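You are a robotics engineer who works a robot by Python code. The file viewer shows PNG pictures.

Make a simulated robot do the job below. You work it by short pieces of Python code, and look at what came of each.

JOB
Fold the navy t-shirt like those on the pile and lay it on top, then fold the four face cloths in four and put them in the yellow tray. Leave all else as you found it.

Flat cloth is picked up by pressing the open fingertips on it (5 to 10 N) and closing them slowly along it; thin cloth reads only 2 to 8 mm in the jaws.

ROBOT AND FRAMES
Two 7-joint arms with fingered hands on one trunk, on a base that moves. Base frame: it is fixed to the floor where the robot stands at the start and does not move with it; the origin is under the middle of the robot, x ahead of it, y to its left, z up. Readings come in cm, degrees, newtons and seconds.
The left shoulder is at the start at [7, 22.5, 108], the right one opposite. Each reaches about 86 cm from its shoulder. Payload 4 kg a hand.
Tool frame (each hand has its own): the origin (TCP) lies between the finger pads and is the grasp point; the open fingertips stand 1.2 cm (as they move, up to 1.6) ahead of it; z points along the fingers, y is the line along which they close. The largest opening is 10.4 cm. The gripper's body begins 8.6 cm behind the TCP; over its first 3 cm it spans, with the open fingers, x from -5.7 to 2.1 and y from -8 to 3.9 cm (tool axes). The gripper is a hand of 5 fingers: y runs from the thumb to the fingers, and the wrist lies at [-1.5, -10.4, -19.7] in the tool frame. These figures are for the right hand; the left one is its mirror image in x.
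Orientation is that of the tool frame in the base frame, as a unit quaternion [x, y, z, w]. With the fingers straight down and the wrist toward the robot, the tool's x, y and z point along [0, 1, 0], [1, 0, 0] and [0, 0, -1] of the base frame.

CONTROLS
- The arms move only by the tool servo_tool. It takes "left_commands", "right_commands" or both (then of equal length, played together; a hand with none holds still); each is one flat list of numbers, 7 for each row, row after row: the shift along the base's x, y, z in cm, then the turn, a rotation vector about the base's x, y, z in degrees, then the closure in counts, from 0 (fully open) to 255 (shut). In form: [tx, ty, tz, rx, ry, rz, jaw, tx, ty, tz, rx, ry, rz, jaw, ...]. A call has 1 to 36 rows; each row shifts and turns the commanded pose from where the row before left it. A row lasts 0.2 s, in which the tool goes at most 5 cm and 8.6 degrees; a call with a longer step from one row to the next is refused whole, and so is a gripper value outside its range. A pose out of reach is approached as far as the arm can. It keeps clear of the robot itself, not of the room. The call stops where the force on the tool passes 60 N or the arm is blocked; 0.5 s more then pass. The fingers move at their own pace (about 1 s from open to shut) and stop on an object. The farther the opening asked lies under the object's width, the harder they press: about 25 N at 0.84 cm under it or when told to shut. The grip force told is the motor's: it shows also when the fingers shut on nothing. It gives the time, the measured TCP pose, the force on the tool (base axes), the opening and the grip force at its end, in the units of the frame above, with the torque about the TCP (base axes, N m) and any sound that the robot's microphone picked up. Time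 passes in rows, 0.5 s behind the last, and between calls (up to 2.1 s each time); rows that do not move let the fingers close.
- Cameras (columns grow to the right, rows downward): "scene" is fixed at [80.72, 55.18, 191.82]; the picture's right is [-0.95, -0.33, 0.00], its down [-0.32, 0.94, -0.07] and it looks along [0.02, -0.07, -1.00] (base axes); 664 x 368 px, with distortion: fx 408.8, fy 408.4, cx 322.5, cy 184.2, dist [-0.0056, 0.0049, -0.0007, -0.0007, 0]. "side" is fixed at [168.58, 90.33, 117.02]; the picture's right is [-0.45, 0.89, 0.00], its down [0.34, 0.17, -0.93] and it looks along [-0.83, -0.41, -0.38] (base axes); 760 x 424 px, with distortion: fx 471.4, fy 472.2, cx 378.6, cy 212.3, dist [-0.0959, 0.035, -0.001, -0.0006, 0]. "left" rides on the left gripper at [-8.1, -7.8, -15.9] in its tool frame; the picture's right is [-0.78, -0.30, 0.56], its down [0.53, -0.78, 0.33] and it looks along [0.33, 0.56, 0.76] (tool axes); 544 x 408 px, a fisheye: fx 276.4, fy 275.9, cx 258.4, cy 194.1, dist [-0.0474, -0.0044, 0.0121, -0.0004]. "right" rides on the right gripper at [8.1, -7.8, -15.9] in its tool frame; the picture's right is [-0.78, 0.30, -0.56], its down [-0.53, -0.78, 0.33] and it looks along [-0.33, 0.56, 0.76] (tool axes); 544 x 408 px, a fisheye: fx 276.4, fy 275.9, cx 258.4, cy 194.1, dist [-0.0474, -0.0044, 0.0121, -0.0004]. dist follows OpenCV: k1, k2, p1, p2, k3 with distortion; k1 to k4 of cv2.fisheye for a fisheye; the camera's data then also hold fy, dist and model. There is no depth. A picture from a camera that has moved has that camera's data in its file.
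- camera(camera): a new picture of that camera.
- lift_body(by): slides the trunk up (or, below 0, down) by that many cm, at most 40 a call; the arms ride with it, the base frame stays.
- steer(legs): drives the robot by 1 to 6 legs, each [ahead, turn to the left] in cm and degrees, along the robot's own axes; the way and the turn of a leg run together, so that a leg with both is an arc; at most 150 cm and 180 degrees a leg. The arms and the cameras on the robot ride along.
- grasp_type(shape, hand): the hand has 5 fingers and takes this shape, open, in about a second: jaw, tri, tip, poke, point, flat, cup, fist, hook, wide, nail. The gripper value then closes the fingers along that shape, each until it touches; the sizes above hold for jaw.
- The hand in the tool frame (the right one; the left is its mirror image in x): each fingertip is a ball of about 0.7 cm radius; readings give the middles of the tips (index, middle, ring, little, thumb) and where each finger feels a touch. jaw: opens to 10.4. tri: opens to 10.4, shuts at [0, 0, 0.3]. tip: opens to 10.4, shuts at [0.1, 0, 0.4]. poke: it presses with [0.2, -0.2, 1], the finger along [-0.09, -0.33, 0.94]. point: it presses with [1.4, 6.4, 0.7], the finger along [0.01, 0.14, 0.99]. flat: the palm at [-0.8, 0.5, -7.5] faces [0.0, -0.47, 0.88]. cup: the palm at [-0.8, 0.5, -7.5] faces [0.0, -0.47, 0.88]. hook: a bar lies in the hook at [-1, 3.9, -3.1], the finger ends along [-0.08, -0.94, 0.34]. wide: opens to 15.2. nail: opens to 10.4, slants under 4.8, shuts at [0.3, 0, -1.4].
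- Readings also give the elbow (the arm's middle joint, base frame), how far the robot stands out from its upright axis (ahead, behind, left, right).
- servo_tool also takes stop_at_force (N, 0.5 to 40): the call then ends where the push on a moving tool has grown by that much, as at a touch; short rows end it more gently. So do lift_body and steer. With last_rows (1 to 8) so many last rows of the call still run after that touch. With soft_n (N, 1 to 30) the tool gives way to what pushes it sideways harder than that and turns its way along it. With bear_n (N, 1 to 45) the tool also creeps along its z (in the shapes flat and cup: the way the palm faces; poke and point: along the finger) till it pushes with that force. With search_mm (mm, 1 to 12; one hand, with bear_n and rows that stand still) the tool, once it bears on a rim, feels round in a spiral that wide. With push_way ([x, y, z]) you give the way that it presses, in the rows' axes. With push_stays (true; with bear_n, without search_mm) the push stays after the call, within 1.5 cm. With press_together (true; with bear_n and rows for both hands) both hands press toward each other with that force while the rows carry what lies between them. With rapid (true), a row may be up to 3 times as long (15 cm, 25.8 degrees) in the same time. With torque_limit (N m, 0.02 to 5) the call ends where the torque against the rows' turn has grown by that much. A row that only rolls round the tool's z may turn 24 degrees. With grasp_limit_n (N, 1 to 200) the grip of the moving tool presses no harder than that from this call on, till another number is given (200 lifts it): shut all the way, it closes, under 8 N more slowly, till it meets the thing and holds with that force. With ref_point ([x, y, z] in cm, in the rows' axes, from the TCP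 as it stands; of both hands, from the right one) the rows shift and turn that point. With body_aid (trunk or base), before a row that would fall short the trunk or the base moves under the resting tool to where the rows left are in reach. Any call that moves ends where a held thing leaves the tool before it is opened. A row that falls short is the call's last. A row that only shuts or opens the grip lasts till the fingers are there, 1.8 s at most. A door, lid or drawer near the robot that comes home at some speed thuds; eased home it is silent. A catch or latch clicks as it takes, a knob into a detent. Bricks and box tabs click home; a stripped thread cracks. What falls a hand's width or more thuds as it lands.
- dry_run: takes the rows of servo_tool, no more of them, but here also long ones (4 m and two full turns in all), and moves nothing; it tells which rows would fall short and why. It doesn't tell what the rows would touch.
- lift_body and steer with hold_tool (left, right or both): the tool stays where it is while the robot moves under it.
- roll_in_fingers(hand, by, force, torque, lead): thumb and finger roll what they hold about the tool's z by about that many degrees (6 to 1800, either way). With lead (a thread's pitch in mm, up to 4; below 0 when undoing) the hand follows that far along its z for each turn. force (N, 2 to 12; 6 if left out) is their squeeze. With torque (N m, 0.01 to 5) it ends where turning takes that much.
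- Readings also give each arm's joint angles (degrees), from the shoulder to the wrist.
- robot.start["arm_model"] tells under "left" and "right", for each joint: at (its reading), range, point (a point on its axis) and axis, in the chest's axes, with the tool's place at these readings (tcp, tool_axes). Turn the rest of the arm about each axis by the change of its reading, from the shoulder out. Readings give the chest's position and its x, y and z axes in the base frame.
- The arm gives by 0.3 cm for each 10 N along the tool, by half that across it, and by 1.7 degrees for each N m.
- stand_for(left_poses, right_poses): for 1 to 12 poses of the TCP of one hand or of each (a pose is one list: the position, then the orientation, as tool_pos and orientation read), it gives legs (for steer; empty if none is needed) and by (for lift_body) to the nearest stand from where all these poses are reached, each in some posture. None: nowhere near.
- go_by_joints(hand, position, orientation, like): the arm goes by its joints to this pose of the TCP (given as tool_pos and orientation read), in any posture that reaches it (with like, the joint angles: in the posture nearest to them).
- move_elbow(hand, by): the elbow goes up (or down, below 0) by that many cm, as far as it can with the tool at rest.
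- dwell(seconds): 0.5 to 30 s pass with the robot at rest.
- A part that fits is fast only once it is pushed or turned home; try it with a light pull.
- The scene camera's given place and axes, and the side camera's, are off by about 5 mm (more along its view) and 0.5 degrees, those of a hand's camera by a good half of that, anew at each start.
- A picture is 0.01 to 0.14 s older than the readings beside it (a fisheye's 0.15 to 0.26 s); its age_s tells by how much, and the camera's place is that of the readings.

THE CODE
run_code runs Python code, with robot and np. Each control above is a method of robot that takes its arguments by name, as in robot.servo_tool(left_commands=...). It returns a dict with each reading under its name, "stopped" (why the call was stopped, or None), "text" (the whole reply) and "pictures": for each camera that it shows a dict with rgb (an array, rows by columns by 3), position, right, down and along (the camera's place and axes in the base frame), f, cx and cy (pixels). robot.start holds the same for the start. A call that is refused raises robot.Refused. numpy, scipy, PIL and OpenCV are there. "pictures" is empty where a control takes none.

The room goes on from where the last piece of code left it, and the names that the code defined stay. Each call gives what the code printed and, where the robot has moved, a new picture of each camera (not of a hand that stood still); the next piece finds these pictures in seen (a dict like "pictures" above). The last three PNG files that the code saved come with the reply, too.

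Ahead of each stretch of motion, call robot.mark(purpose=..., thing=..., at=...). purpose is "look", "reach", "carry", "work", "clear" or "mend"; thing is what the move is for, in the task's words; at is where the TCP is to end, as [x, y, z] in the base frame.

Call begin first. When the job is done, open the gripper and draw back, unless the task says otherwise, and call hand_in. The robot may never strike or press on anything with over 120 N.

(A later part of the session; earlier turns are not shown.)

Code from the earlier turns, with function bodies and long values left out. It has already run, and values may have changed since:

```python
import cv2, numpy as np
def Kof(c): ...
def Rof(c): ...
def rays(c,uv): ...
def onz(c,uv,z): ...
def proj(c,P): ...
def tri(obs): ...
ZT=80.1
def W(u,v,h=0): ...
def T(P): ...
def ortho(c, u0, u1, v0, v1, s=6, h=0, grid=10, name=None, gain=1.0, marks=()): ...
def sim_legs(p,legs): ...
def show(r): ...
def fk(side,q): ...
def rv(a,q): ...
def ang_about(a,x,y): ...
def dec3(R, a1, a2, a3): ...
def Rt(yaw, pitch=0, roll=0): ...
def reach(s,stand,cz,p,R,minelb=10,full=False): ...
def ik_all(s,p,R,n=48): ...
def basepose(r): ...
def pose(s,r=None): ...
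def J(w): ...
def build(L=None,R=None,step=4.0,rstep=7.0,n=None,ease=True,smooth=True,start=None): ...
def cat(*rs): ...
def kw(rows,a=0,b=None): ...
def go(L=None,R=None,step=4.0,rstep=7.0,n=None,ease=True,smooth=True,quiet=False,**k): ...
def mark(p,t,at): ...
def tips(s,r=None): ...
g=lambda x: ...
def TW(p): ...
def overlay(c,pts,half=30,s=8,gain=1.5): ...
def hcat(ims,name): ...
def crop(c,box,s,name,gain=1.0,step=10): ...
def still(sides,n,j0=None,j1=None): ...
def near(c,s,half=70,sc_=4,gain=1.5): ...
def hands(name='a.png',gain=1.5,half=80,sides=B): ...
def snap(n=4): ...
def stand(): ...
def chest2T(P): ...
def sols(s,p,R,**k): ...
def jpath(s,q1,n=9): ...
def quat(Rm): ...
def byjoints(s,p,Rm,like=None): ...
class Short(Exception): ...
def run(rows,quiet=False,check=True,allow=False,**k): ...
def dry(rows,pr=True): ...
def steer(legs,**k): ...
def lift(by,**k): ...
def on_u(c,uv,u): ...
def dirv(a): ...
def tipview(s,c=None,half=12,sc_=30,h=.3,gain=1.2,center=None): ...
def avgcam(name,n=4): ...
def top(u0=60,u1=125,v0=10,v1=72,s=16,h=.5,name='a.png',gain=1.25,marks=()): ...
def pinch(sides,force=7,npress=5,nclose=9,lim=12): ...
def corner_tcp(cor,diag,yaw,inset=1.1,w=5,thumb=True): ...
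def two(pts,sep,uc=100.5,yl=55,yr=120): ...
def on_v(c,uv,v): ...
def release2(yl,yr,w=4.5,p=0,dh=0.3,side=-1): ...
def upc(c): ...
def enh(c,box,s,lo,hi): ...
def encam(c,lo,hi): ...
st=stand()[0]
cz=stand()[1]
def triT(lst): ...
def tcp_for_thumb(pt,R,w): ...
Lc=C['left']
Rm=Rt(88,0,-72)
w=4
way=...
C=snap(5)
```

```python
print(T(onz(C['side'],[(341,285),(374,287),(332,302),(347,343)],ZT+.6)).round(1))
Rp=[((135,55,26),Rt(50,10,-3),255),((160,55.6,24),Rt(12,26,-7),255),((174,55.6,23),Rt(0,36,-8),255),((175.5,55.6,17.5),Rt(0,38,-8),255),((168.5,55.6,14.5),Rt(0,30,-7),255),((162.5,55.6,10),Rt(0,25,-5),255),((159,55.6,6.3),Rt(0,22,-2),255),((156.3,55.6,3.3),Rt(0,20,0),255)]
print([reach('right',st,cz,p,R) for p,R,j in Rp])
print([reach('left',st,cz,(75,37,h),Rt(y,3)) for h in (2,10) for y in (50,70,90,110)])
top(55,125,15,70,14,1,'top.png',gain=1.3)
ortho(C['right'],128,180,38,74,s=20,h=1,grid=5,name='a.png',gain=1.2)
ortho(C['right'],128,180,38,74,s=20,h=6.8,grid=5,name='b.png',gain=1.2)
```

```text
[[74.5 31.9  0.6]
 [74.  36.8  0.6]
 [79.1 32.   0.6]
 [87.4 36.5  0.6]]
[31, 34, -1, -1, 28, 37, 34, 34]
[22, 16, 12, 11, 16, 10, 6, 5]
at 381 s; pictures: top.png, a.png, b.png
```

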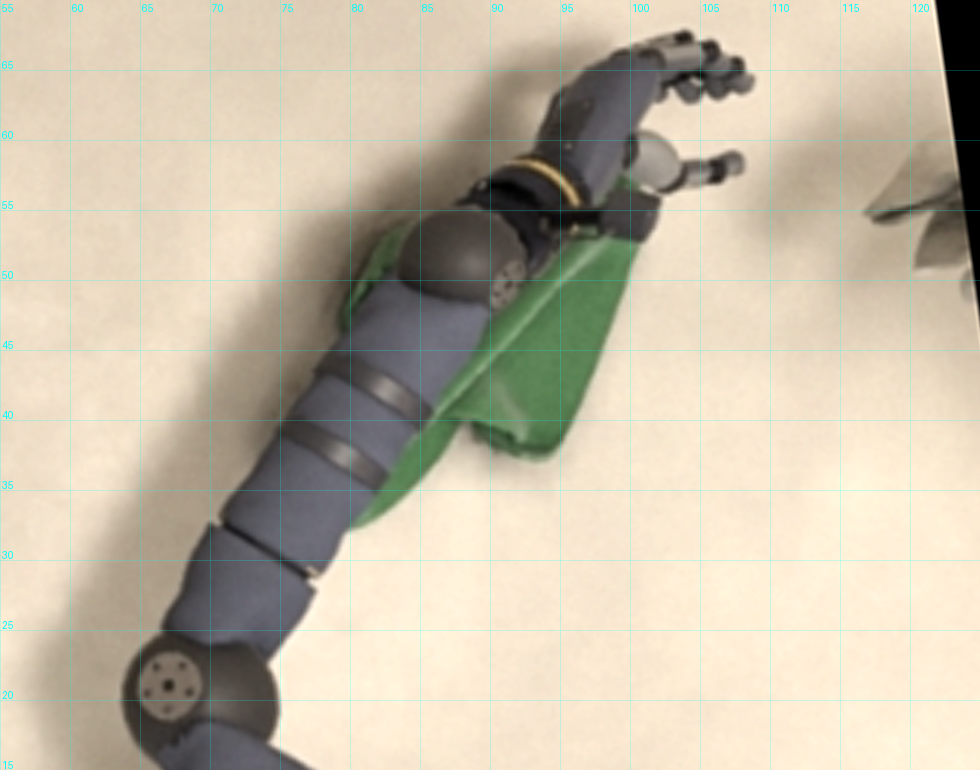

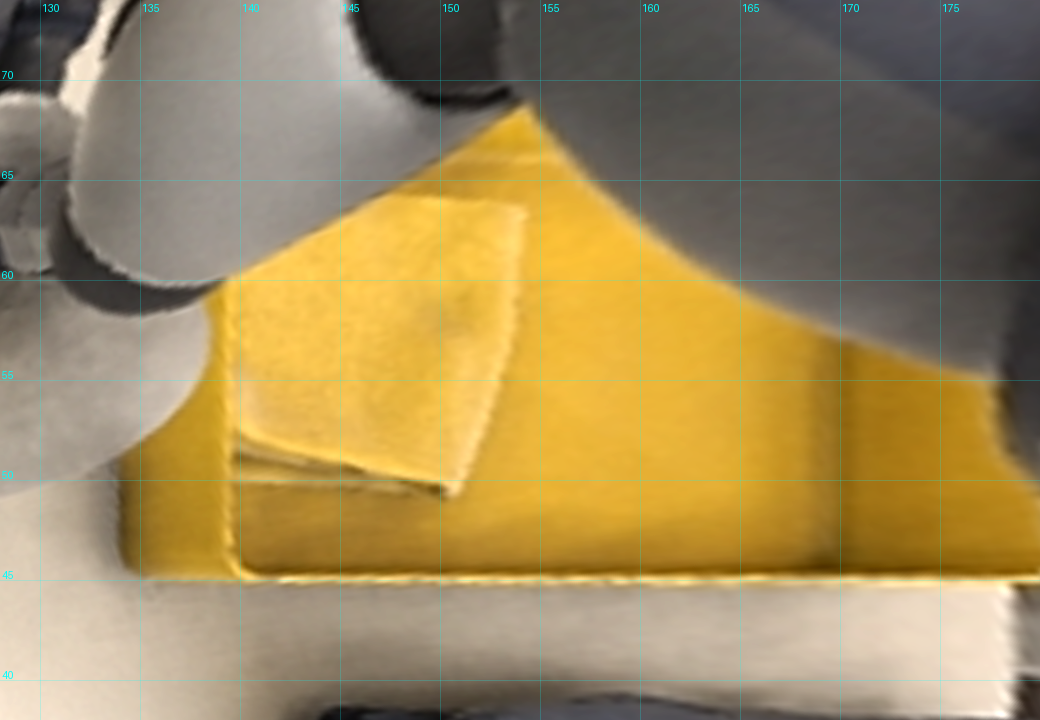

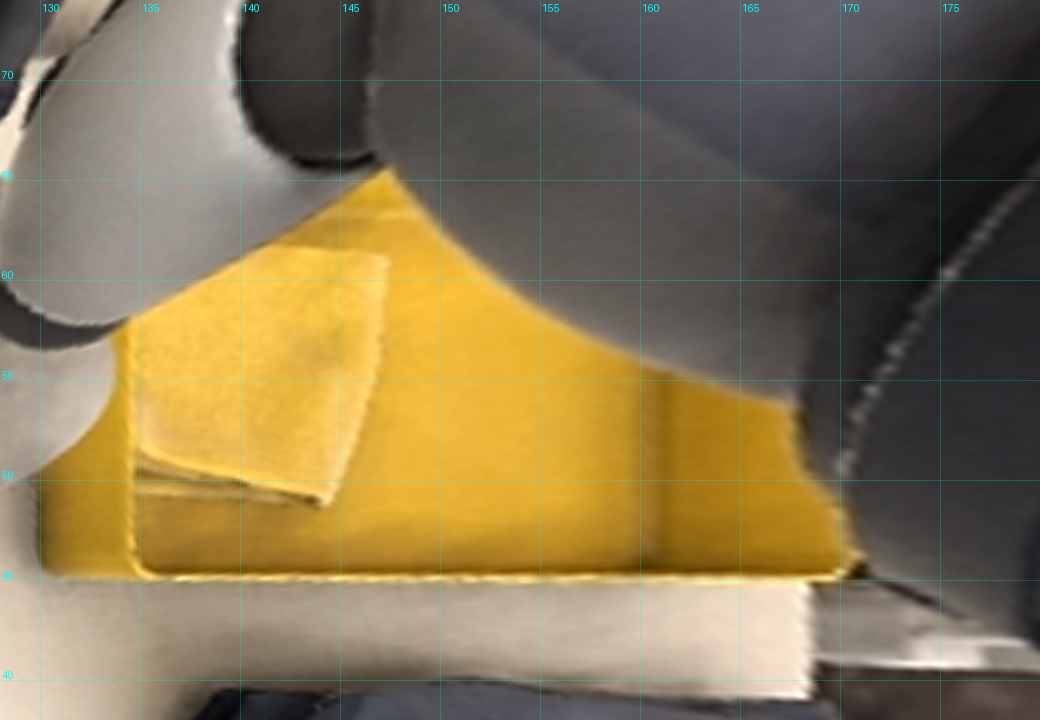

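```python
for yaw in (0,8,15):
  for pt in (38,45):
    print(yaw,pt,[reach('right',st,cz,(u,v,h),Rt(yaw,pt,-8)) for u,v,h in [(173,55.6,22),(175.5,55.6,17.5),(175.5,54.5,17.5),(174,54.5,17.5)]])
Lp=[((93,53,14.5),Rt(74,0,-42),J(4.5)),((81,42,12),Rt(58,-4,-10),J(5)),((77,37.5,7),Rt(55,-1,0),J(5))]
print([reach('left',st,cz,p,R) for p,R,j in Lp], reach('left',st,cz,(77.2,35.5,1.8),Rt(55,2.5)), reach('left',st,cz,(76.2,36,1.8),Rt(75,2.5)))
print(robot.start['arm_model']['left'])
```

```text
0 38 [13, -1, -1, 13]
0 45 [17, -1, -1, 13]
8 38 [38, 24, 33, 38]
8 45 [40, 26, 34, 39]
15 38 [49, 39, 44, 48]
15 45 [51, 41, 46, 49]
[52, 28, 17] 16 12
{'at': [-7.29, 68.28, 57.56, 117.44, 81.09, -106.69, 9.11], 'range': [[-66.0, 170.0], [-23.0, 147.0], [-147.0, 147.0], [2.0, 144.0], [-164.0, 164.0], [-115.0, 115.0], [-172.0, 172.0]], 'point': [[6.98, 15.48, 0.01], [6.98, 22.48, 0.01], [6.52, 31.67, -3.62], [6.7, 53.76, -10.68], [12.97, 54.2, -2.75], [25.24, 51.02, 14.1], [28.55, 51.01, 9.71]], 'axis': [[0.0, -1.0, -0.0002], [0.9919, 0.0, -0.1267], [0.0469, -0.9291, 0.3669], [0.774, -0.1984, -0.6013], [-0.582, 0.151, -0.799], [-0.1264, -0.9875, -0.0945], [-0.6022, 0.0007, 0.7983]], 'slides': [False, False, False, False, False, False, False], 'tcp': [35.7, 49.5, -5.62], 'tool_axes': [[0.0, 1.0, -0.0009], [1.0, 0.0, 0.0005], [0.0005, -0.0009, -1.0]]}
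at 381 s; pictures: none, as the robot has not moved
```

```python
mark('carry','white face cloth: to the yellow tray',(175.5,54.8,17.5))
Rp=[((135,55,26),Rt(55,10,-3),255),((160,55.2,24),Rt(22,26,-7),255),((173.5,54.8,22.5),Rt(11,36,-8),255),((175.5,54.8,17.8),Rt(9,38,-8),255)]
Lp=[((95,55,15),Rt(78,0,-50),J(4.2)),((84,45,14),Rt(62,-4,-16),J(5)),((78,38.8,10),Rt(55,-3,-2),J(5)),((77,37.5,7),Rt(55,-1,0),J(5))]
r=go(L=Lp,R=Rp,step=4,rstep=7)
C=snap(4)
crop(C['right'],(60,80,400,408),3,'a.png',gain=1.2)
crop(C['left'],(160,110,544,408),3,'b.png',gain=1.4)
crop(C['side'],(280,150,560,424),4,'c.png',gain=1.3)
```

```text
t 385.0 stopped None base [100.73  -6.72  89.85] chest z 116.12
  left uvh [77.11 37.39  7.06] F [-0.3, -1.5, 0.2] w 4.85 gf 0.1 q [48.8, 73.8, -62.9, 127.1, 62.0, -51.9, 20.5] elb [47.1   9.23 29.5 ]
  right uvh [175.55  54.78  17.76] F [-0.5, -3.0, 0.0] w 0.89 gf 11.9 q [85.4, 47.0, -105.8, 34.7, 25.2, -71.6, 93.3] elb [146.12  23.88  33.6 ]
at 386 s; pictures: scene, right, left, side, a.png, b.png, c.png
```

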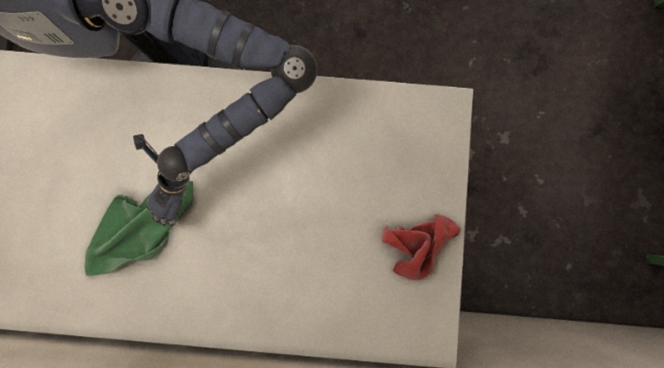

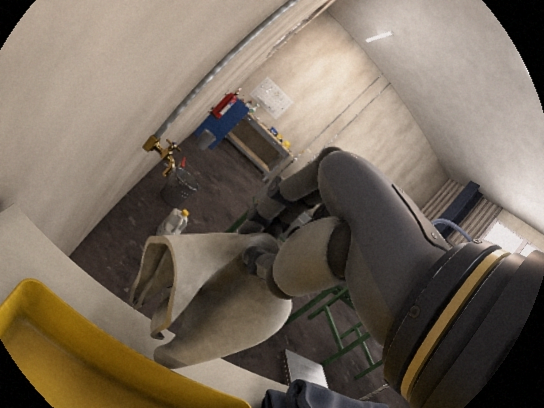

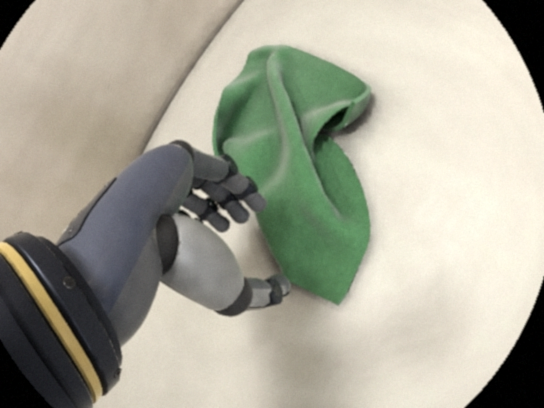

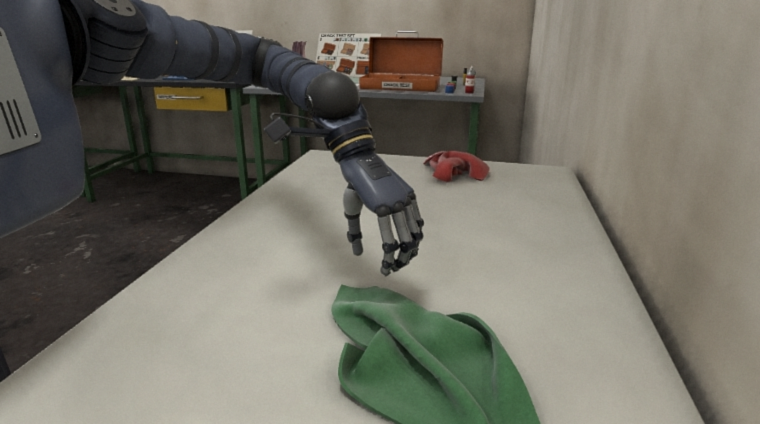

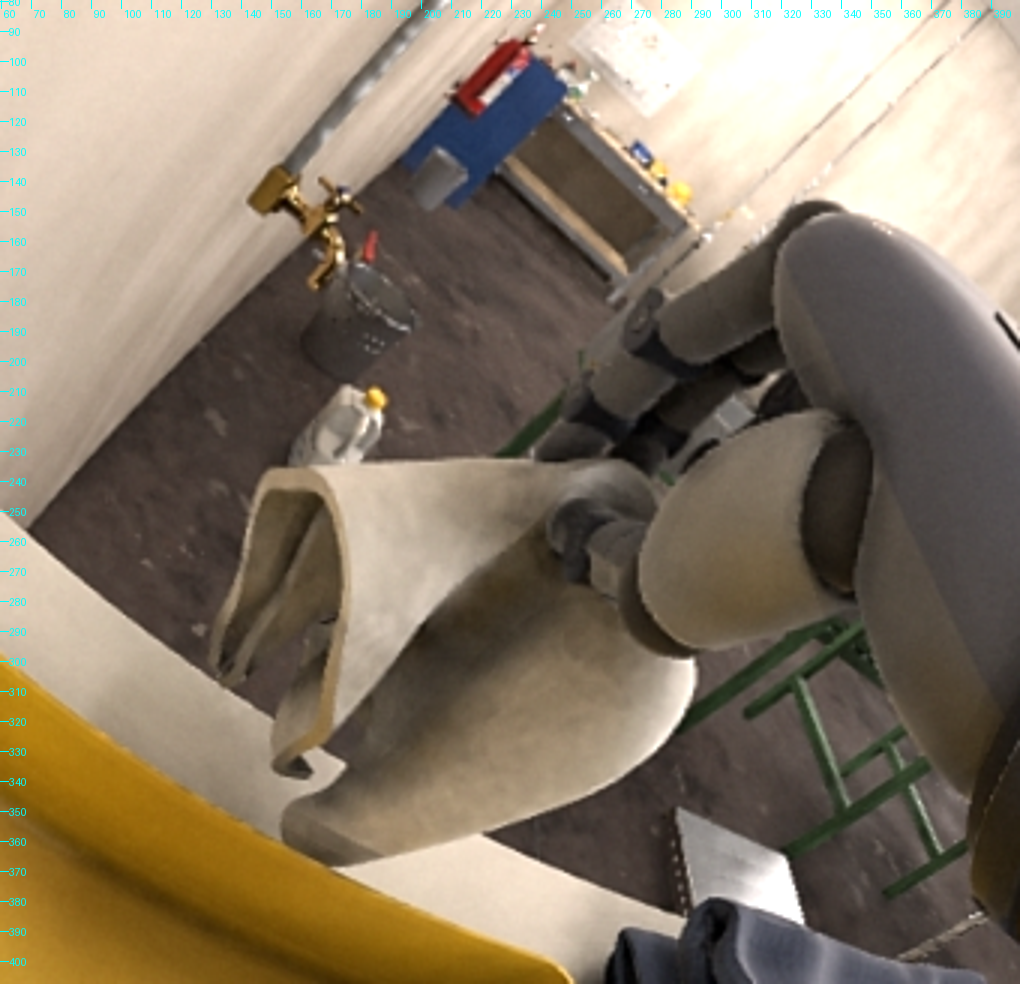

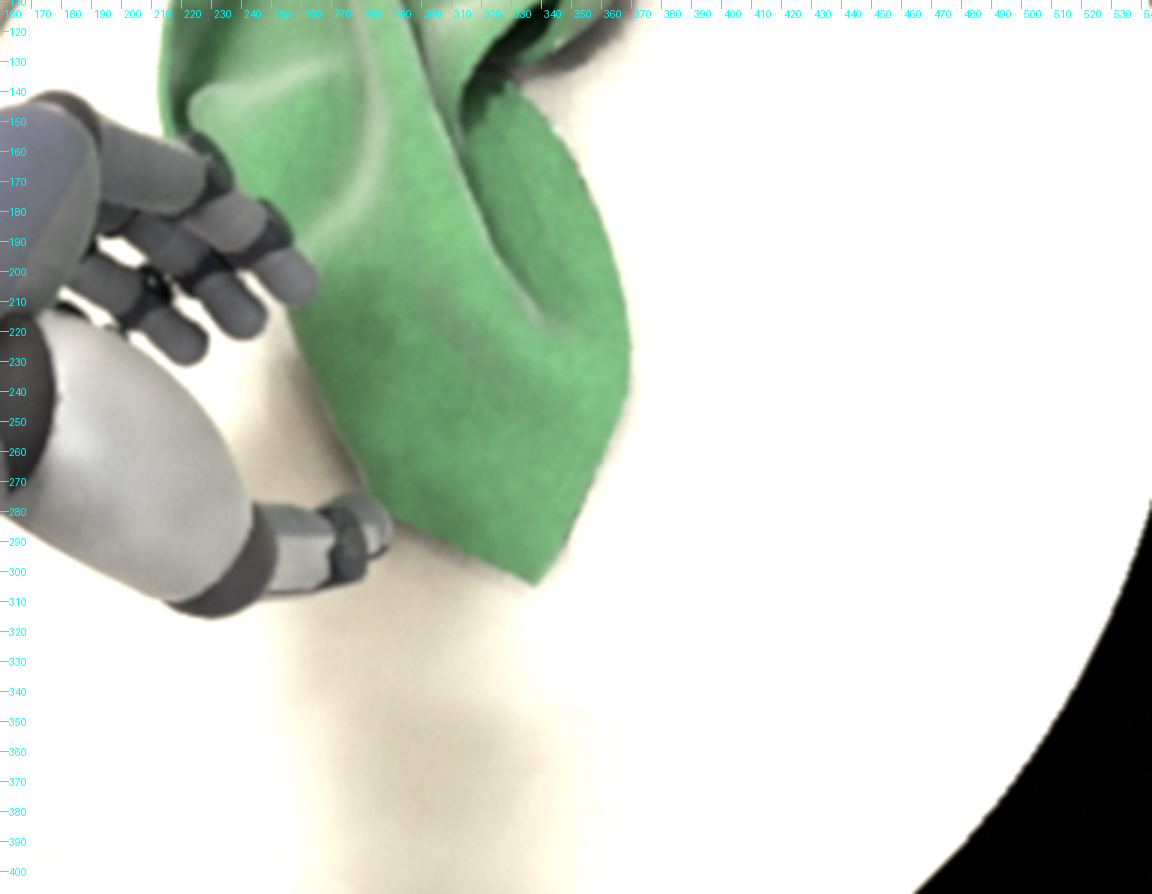

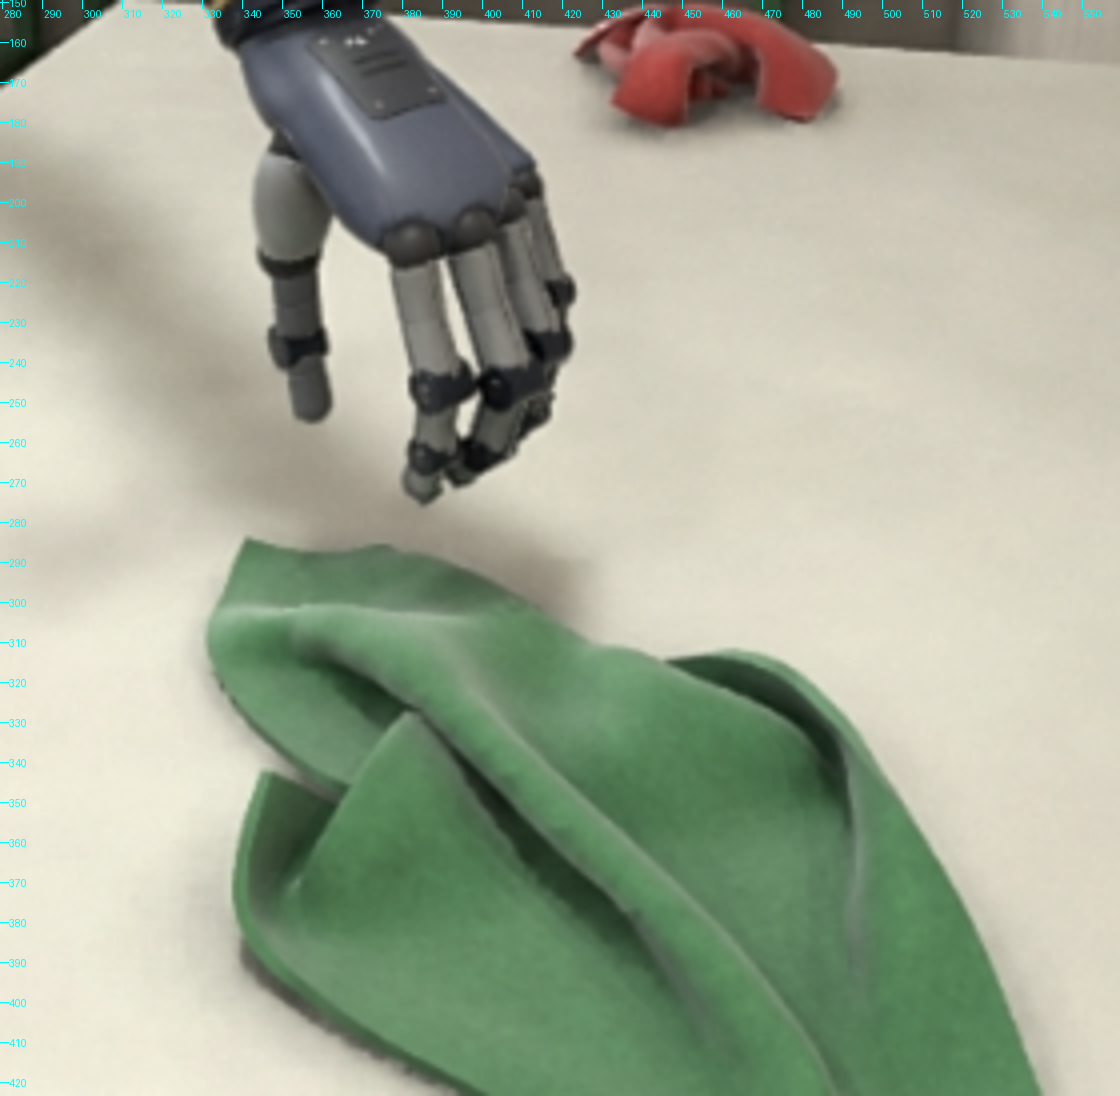

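```python
mark('carry','white face cloth: lay into the yellow tray',(156.3,55.6,3.3))
Rp=[((168.5,55.4,14.8),Rt(4,30,-7),255),((162.5,55.6,10.4),Rt(1,25,-5),255),((159,55.6,6.8),Rt(0,22,-2),255),((157.3,55.6,4.6),Rt(0,21,-1),255)]
r=go(R=Rp,step=2.4)
cr=avgcam('right',4)
crop(cr,(60,80,400,408),3,'a.png',gain=1.2)
ortho(cr,140,180,40,72,s=24,h=1.5,grid=5,name='b.png',gain=1.2)
```

```text
t 388.5 stopped None base [100.74  -6.73  89.85] chest z 116.19
  left uvh [77.11 37.44  7.14] F [0.4, -1.5, 2.0] w 4.85 gf 0.1 q [48.9, 73.7, -62.9, 127.0, 62.0, -51.9, 20.5] elb [47.1   9.23 29.6 ]
  right uvh [157.29  55.59   4.63] F [-0.2, -2.1, -0.4] w 0.89 gf 11.9 q [77.2, 41.6, -99.8, 51.8, 37.6, -88.3, 111.6] elb [143.73  25.42  30.  ]
at 389 s; pictures: scene, right, side, a.png, b.png
```

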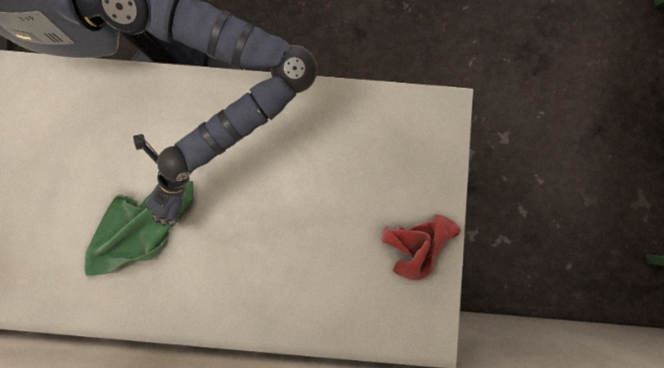

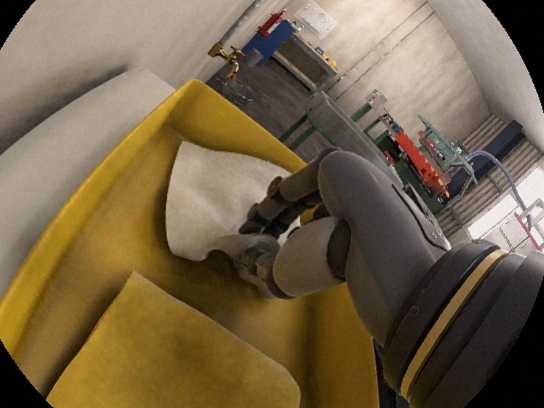

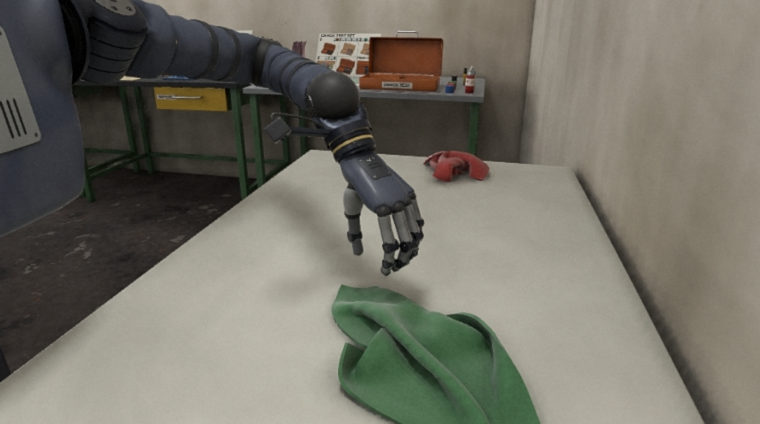

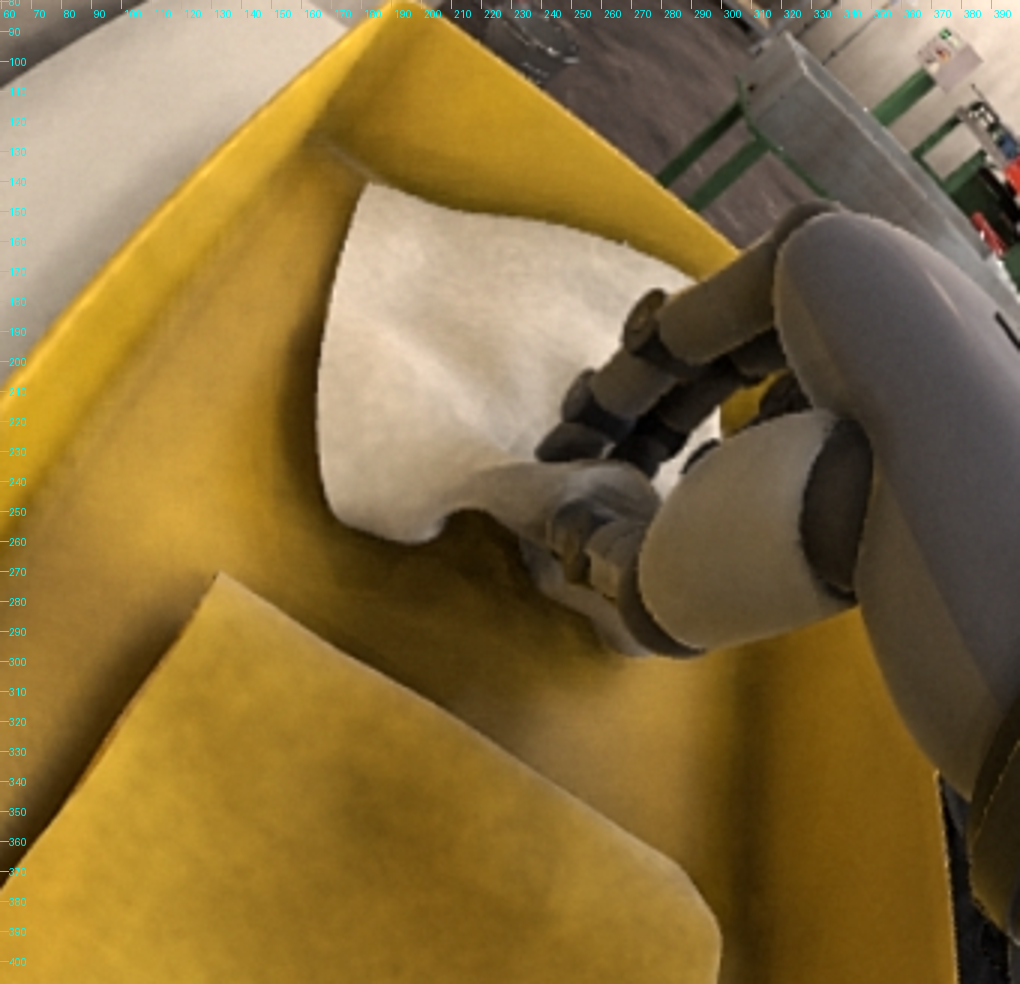

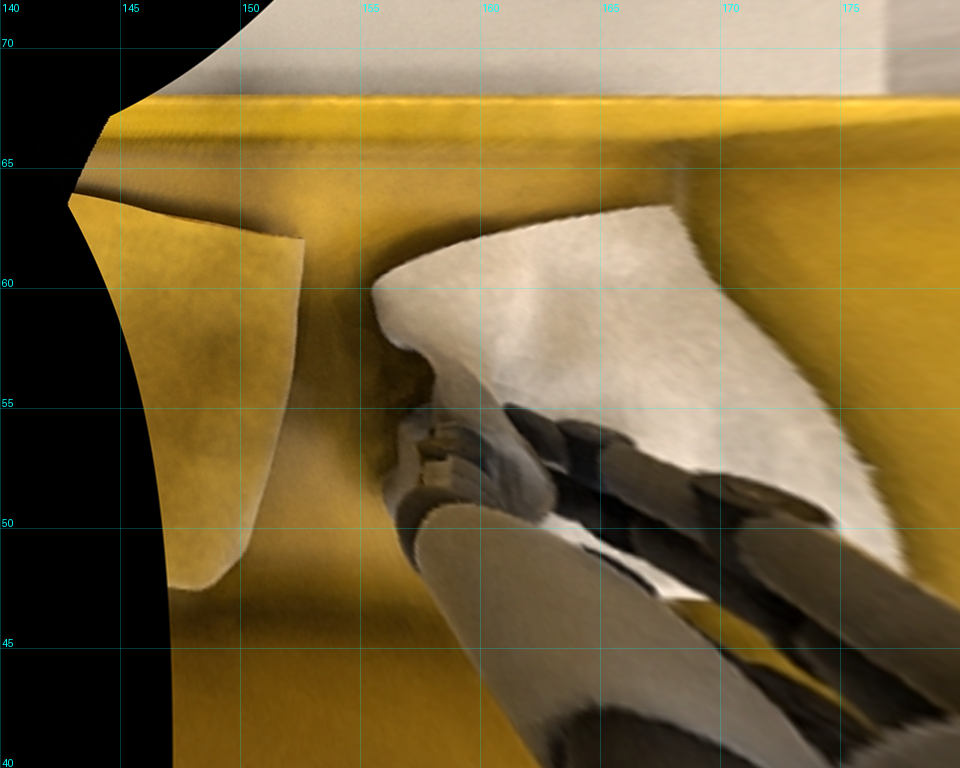

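```python
r=go(R=[((155.4,55.9,3.1),Rt(0,20,0),255)],n=4,ease=False)
cr2=avgcam('right',4)
crop(cr2,(60,80,400,408),3,'a.png',gain=1.2)
ortho(cr2,140,180,40,72,s=24,h=1.5,grid=5,name='b.png',gain=1.2); print(T(cr2['position']))
```

```text
t 389.8 stopped None base [100.73  -6.75  89.84] chest z 116.18
  left uvh [77.11 37.42  7.1 ] F [-1.4, -2.5, -0.6] w 4.85 gf 0.1 q [48.8, 73.7, -62.9, 127.0, 62.0, -51.9, 20.5] elb [47.1   9.23 29.6 ]
  right uvh [155.4   55.86   3.15] F [2.0, -3.5, 1.3] w 0.89 gf 12.2 q [75.6, 40.3, -99.1, 52.6, 37.1, -88.6, 115.0] elb [143.17  25.66  29.2 ]
[142.44  63.9   15.34]
at 390 s; pictures: scene, right, side, a.png, b.png
```

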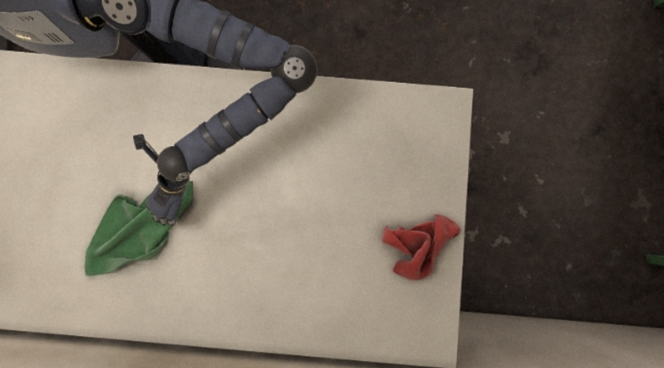

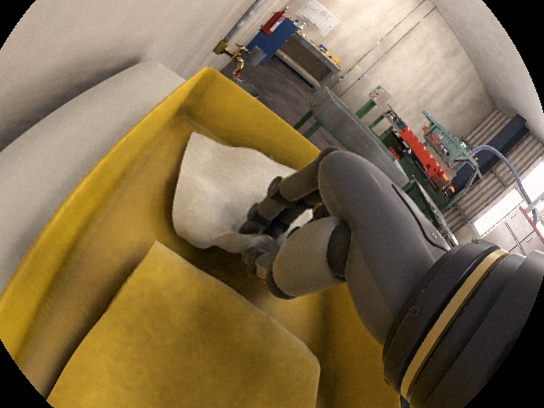

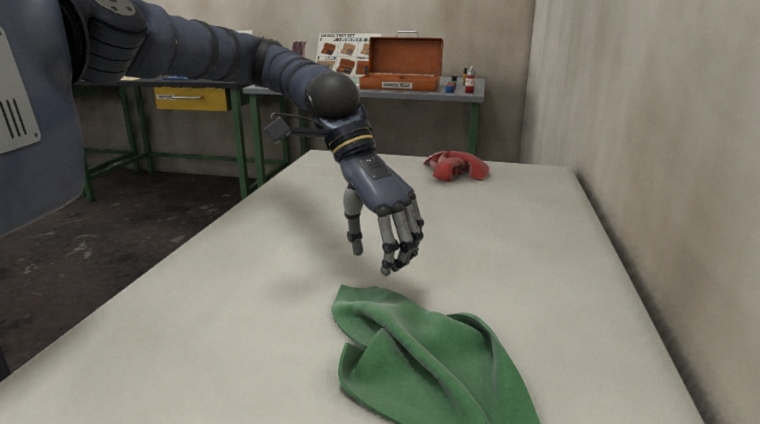

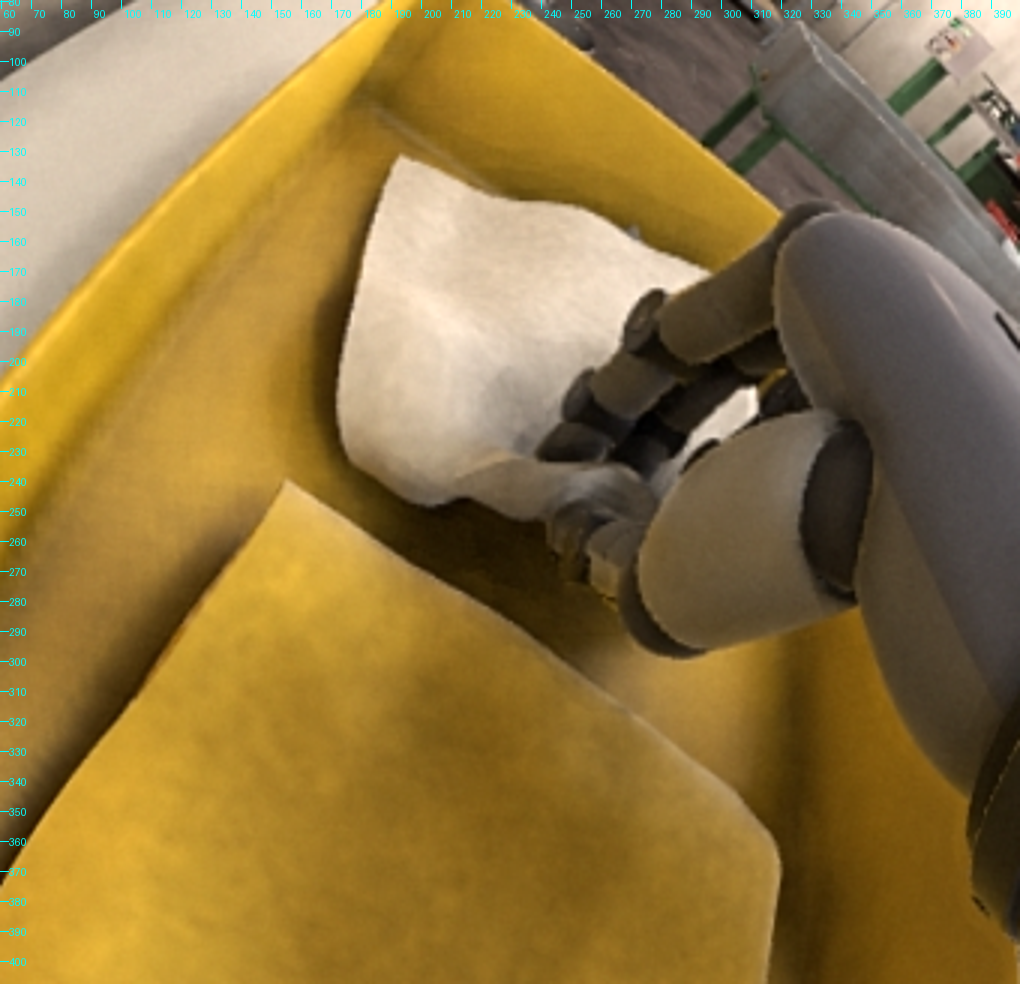

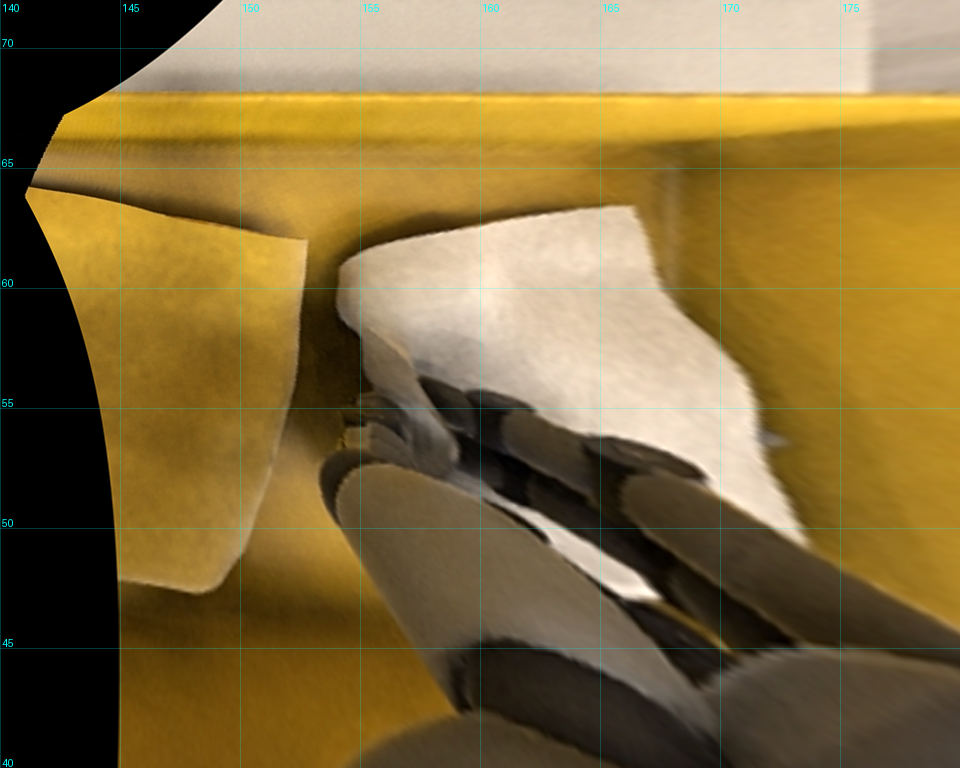

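```python
go(R=[((156.4,56.0,3.0),Rt(0,18,0),255)],n=2,ease=False,quiet=True)
mark('clear','white face cloth',(150,54,16))
go(R=[((155.2,56.0,3.5),Rt(0,6,0),J(4.0))],n=5,ease=False,quiet=True)
r=go(R=[((154.0,56,5.5),Rt(0,5,0),J(4.2)),((152.5,55.5,10),Rt(8,6,0),J(4.5)),((149,53,17),Rt(30,6,0),J(4.5))],step=2.6)
cr3=avgcam('right',4)
crop(cr3,(60,80,400,408),3,'a.png',gain=1.2)
ortho(cr3,132,176,40,72,s=24,h=1.8,grid=5,name='b.png',gain=1.2); print(T(cr3['position']))
```

```text
t 394.1 stopped None base [100.72  -6.75  89.85] chest z 116.25
  left uvh [77.09 37.41  7.1 ] F [-1.1, -0.8, -0.9] w 4.85 gf 0.1 q [48.8, 73.7, -63.0, 127.0, 61.9, -51.8, 20.5] elb [47.1   9.23 29.6 ]
  right uvh [149.08  53.    17.03] F [-0.7, -2.2, -0.5] w 4.49 gf 0.1 q [90.3, 62.6, -91.5, 90.6, 46.7, -87.6, 89.6] elb [151.63  17.13  36.2 ]
[136.65  55.21  31.94]
at 394 s; pictures: scene, right, side, a.png, b.png
```

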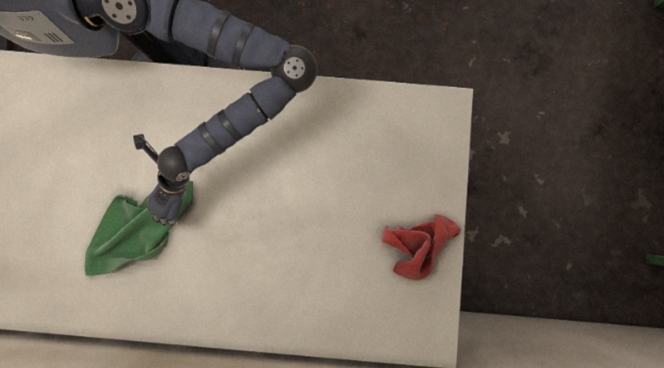

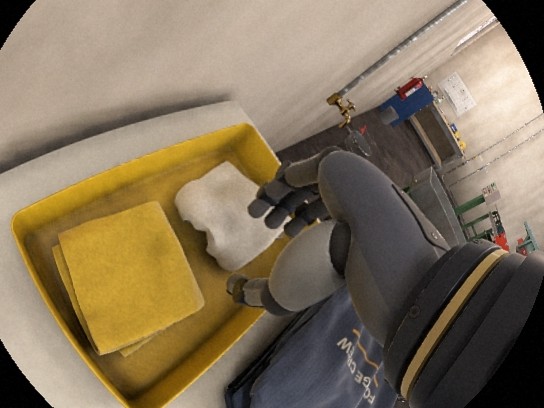

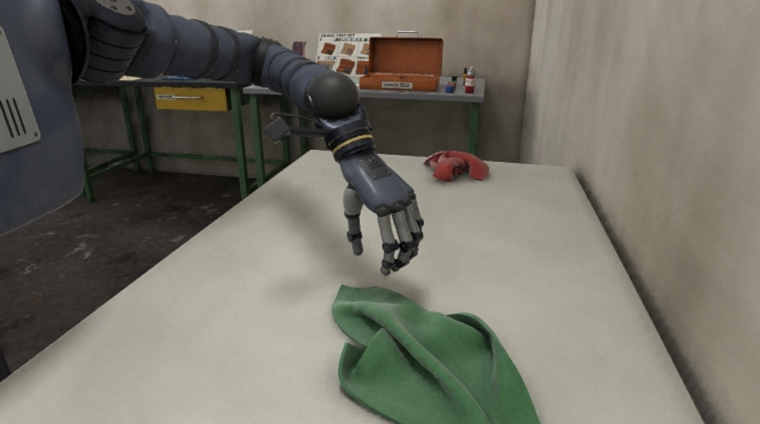

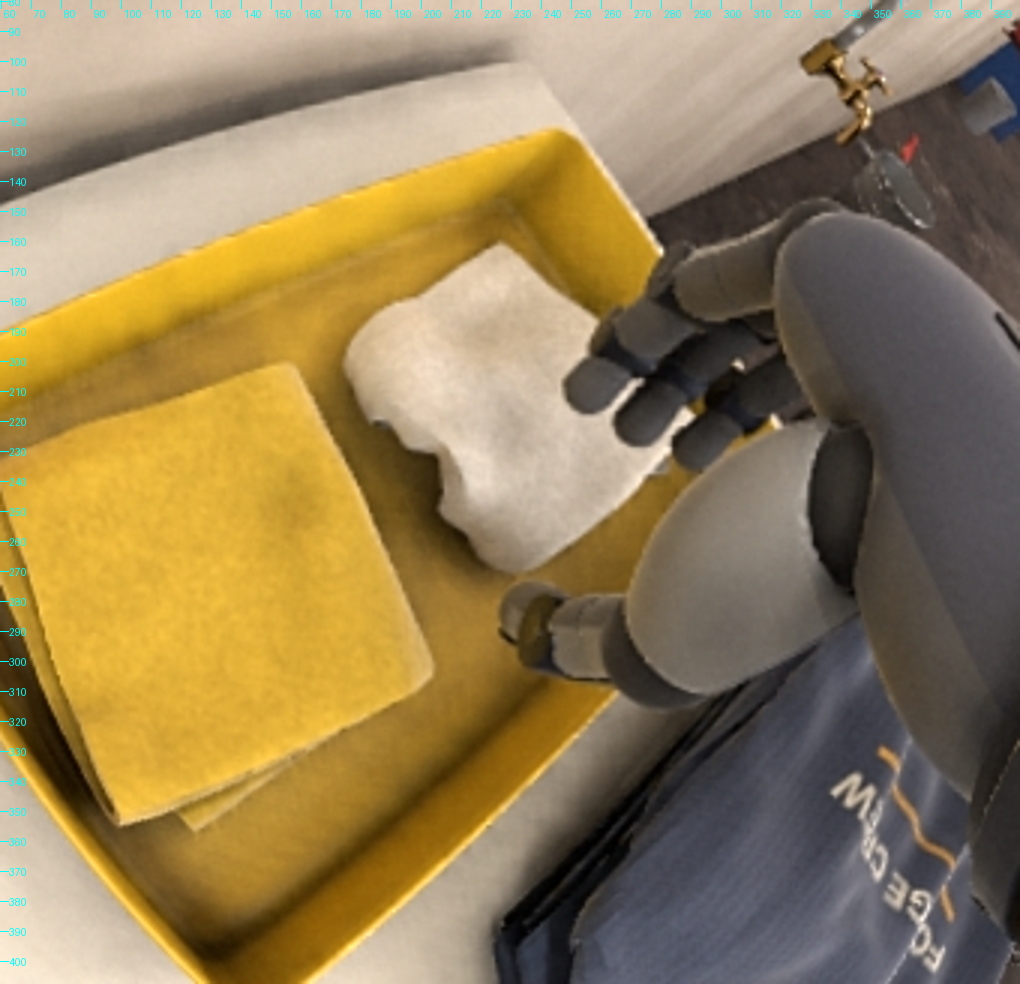

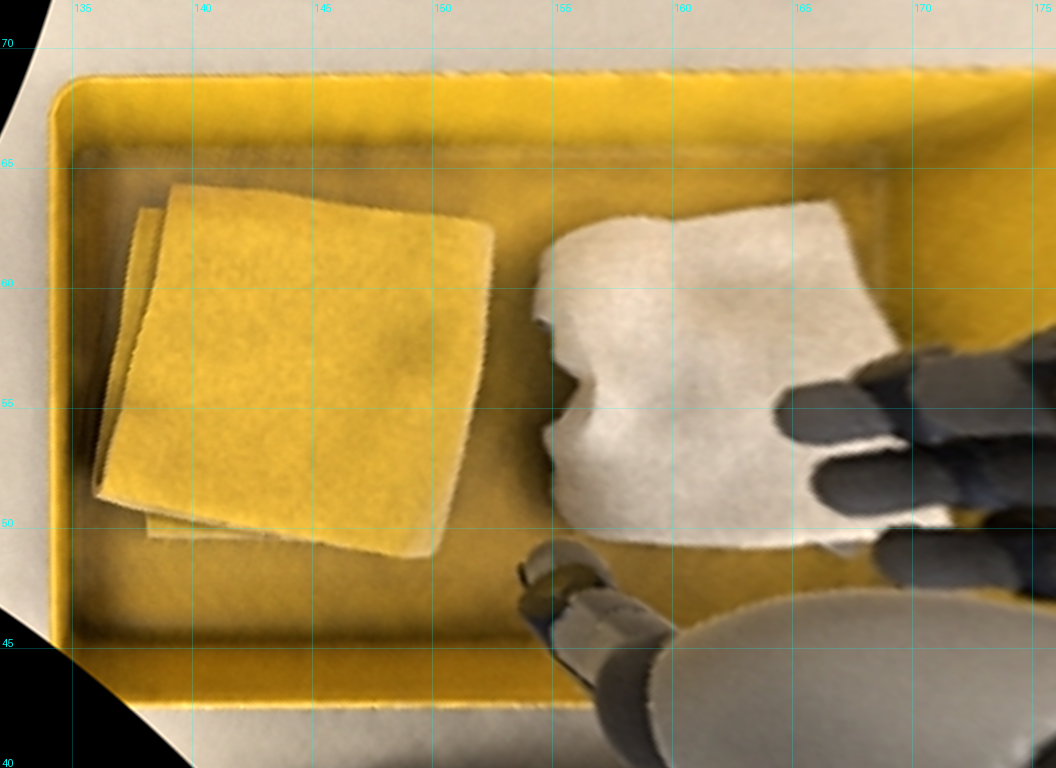

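```python
cr3=avgcam('right',12)
enh(cr3,(165,145,305,285),7,40,220).save('a.png')
print('far-right corner',triT([(cr2,(194,131)),(cr3,(226,160))]))
print('near-right corner',triT([(cr2,(312,208)),(cr3,(291,218))]))
ortho(cr3,150,176,44,68,s=36,h=3,grid=5,name='b.png',gain=1.2)
```

```text
far-right corner (array([166.5 ,  63.51,   1.67]), [0.23, 0.23])
near-right corner (array([165.47,  50.07,   4.72]), [1.97, 1.97])
at 394 s; pictures: a.png, b.png
```

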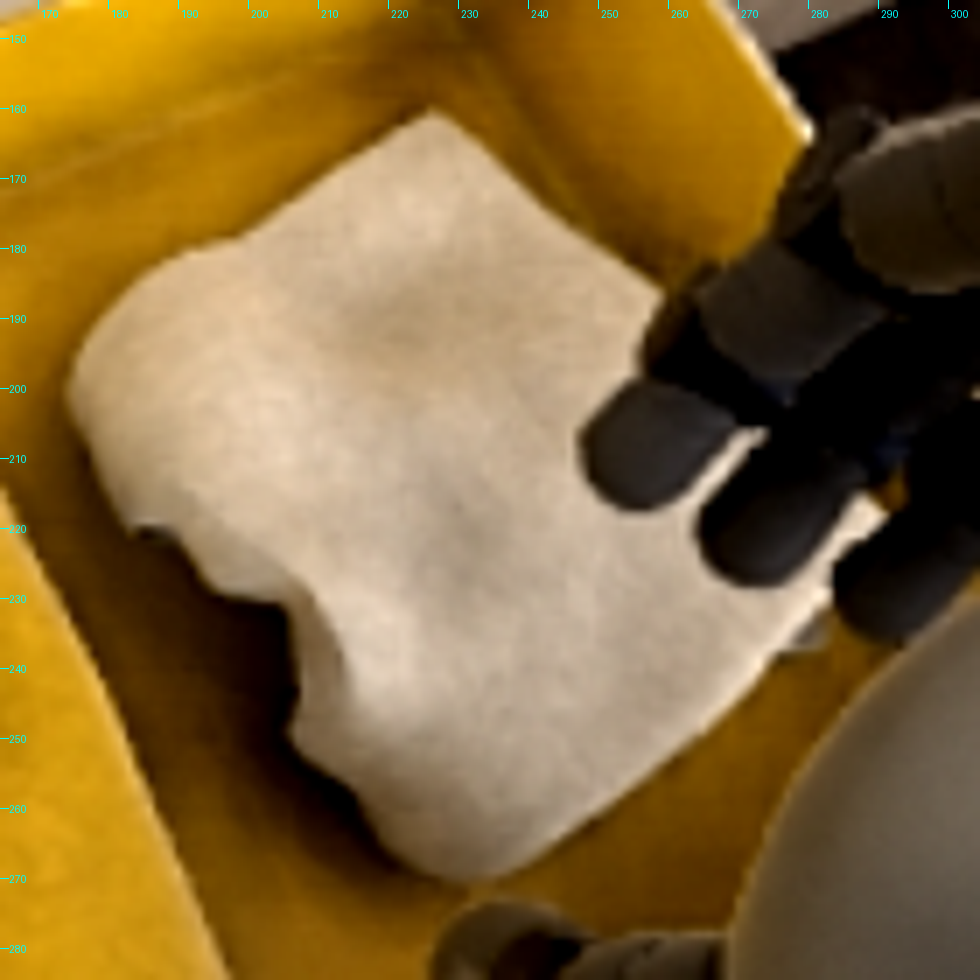

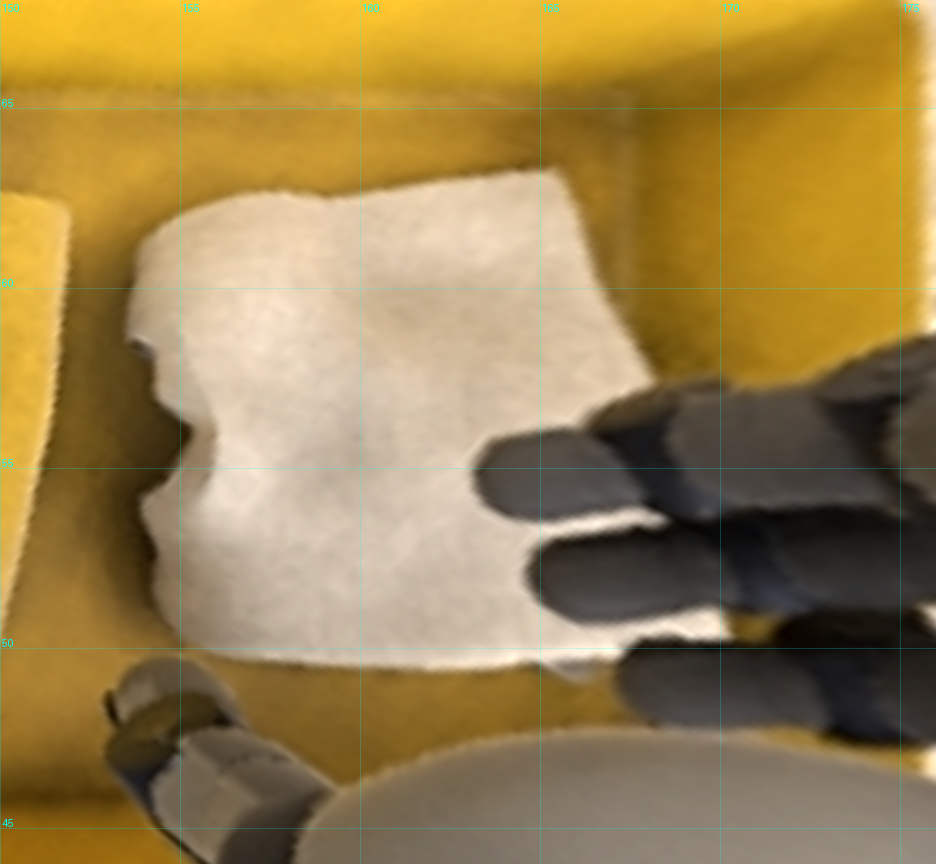

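```python
mark('look','white face cloth in the tray',(144,38,18))
r=go(R=[((144,38,18),Rt(33,8,0),J(4.5))],step=4)
cr4=avgcam('right',12)
uv=proj(cr4,W(161,56,2)[None])[0].astype(int); print(uv)
enh(cr4,(uv[0]-65,uv[1]-60,uv[0]+65,uv[1]+60),8,40,220).save('a.png')
a=ortho(cr3,150,176,44,68,s=26,h=3,grid=5,gain=1.2); b=ortho(cr4,150,176,44,68,s=26,h=3,grid=5,gain=1.2); hcat([a,b],'b.png')
```

```text
t 396.0 stopped None base [100.72  -6.69  89.85] chest z 116.24
  left uvh [77.1  37.45  7.08] F [-0.6, -0.1, -1.5] w 4.85 gf 0.0 q [48.8, 73.7, -63.0, 127.0, 61.9, -51.8, 20.5] elb [47.1   9.23 29.6 ]
  right uvh [143.98  37.97  17.9 ] F [-0.9, -2.7, 0.9] w 4.49 gf 0.0 q [88.1, 80.9, -88.1, 128.9, 46.0, -100.5, 100.1] elb [155.54   7.27  36.  ]
[202 133]
at 396 s; pictures: scene, right, side, a.png, b.png
```

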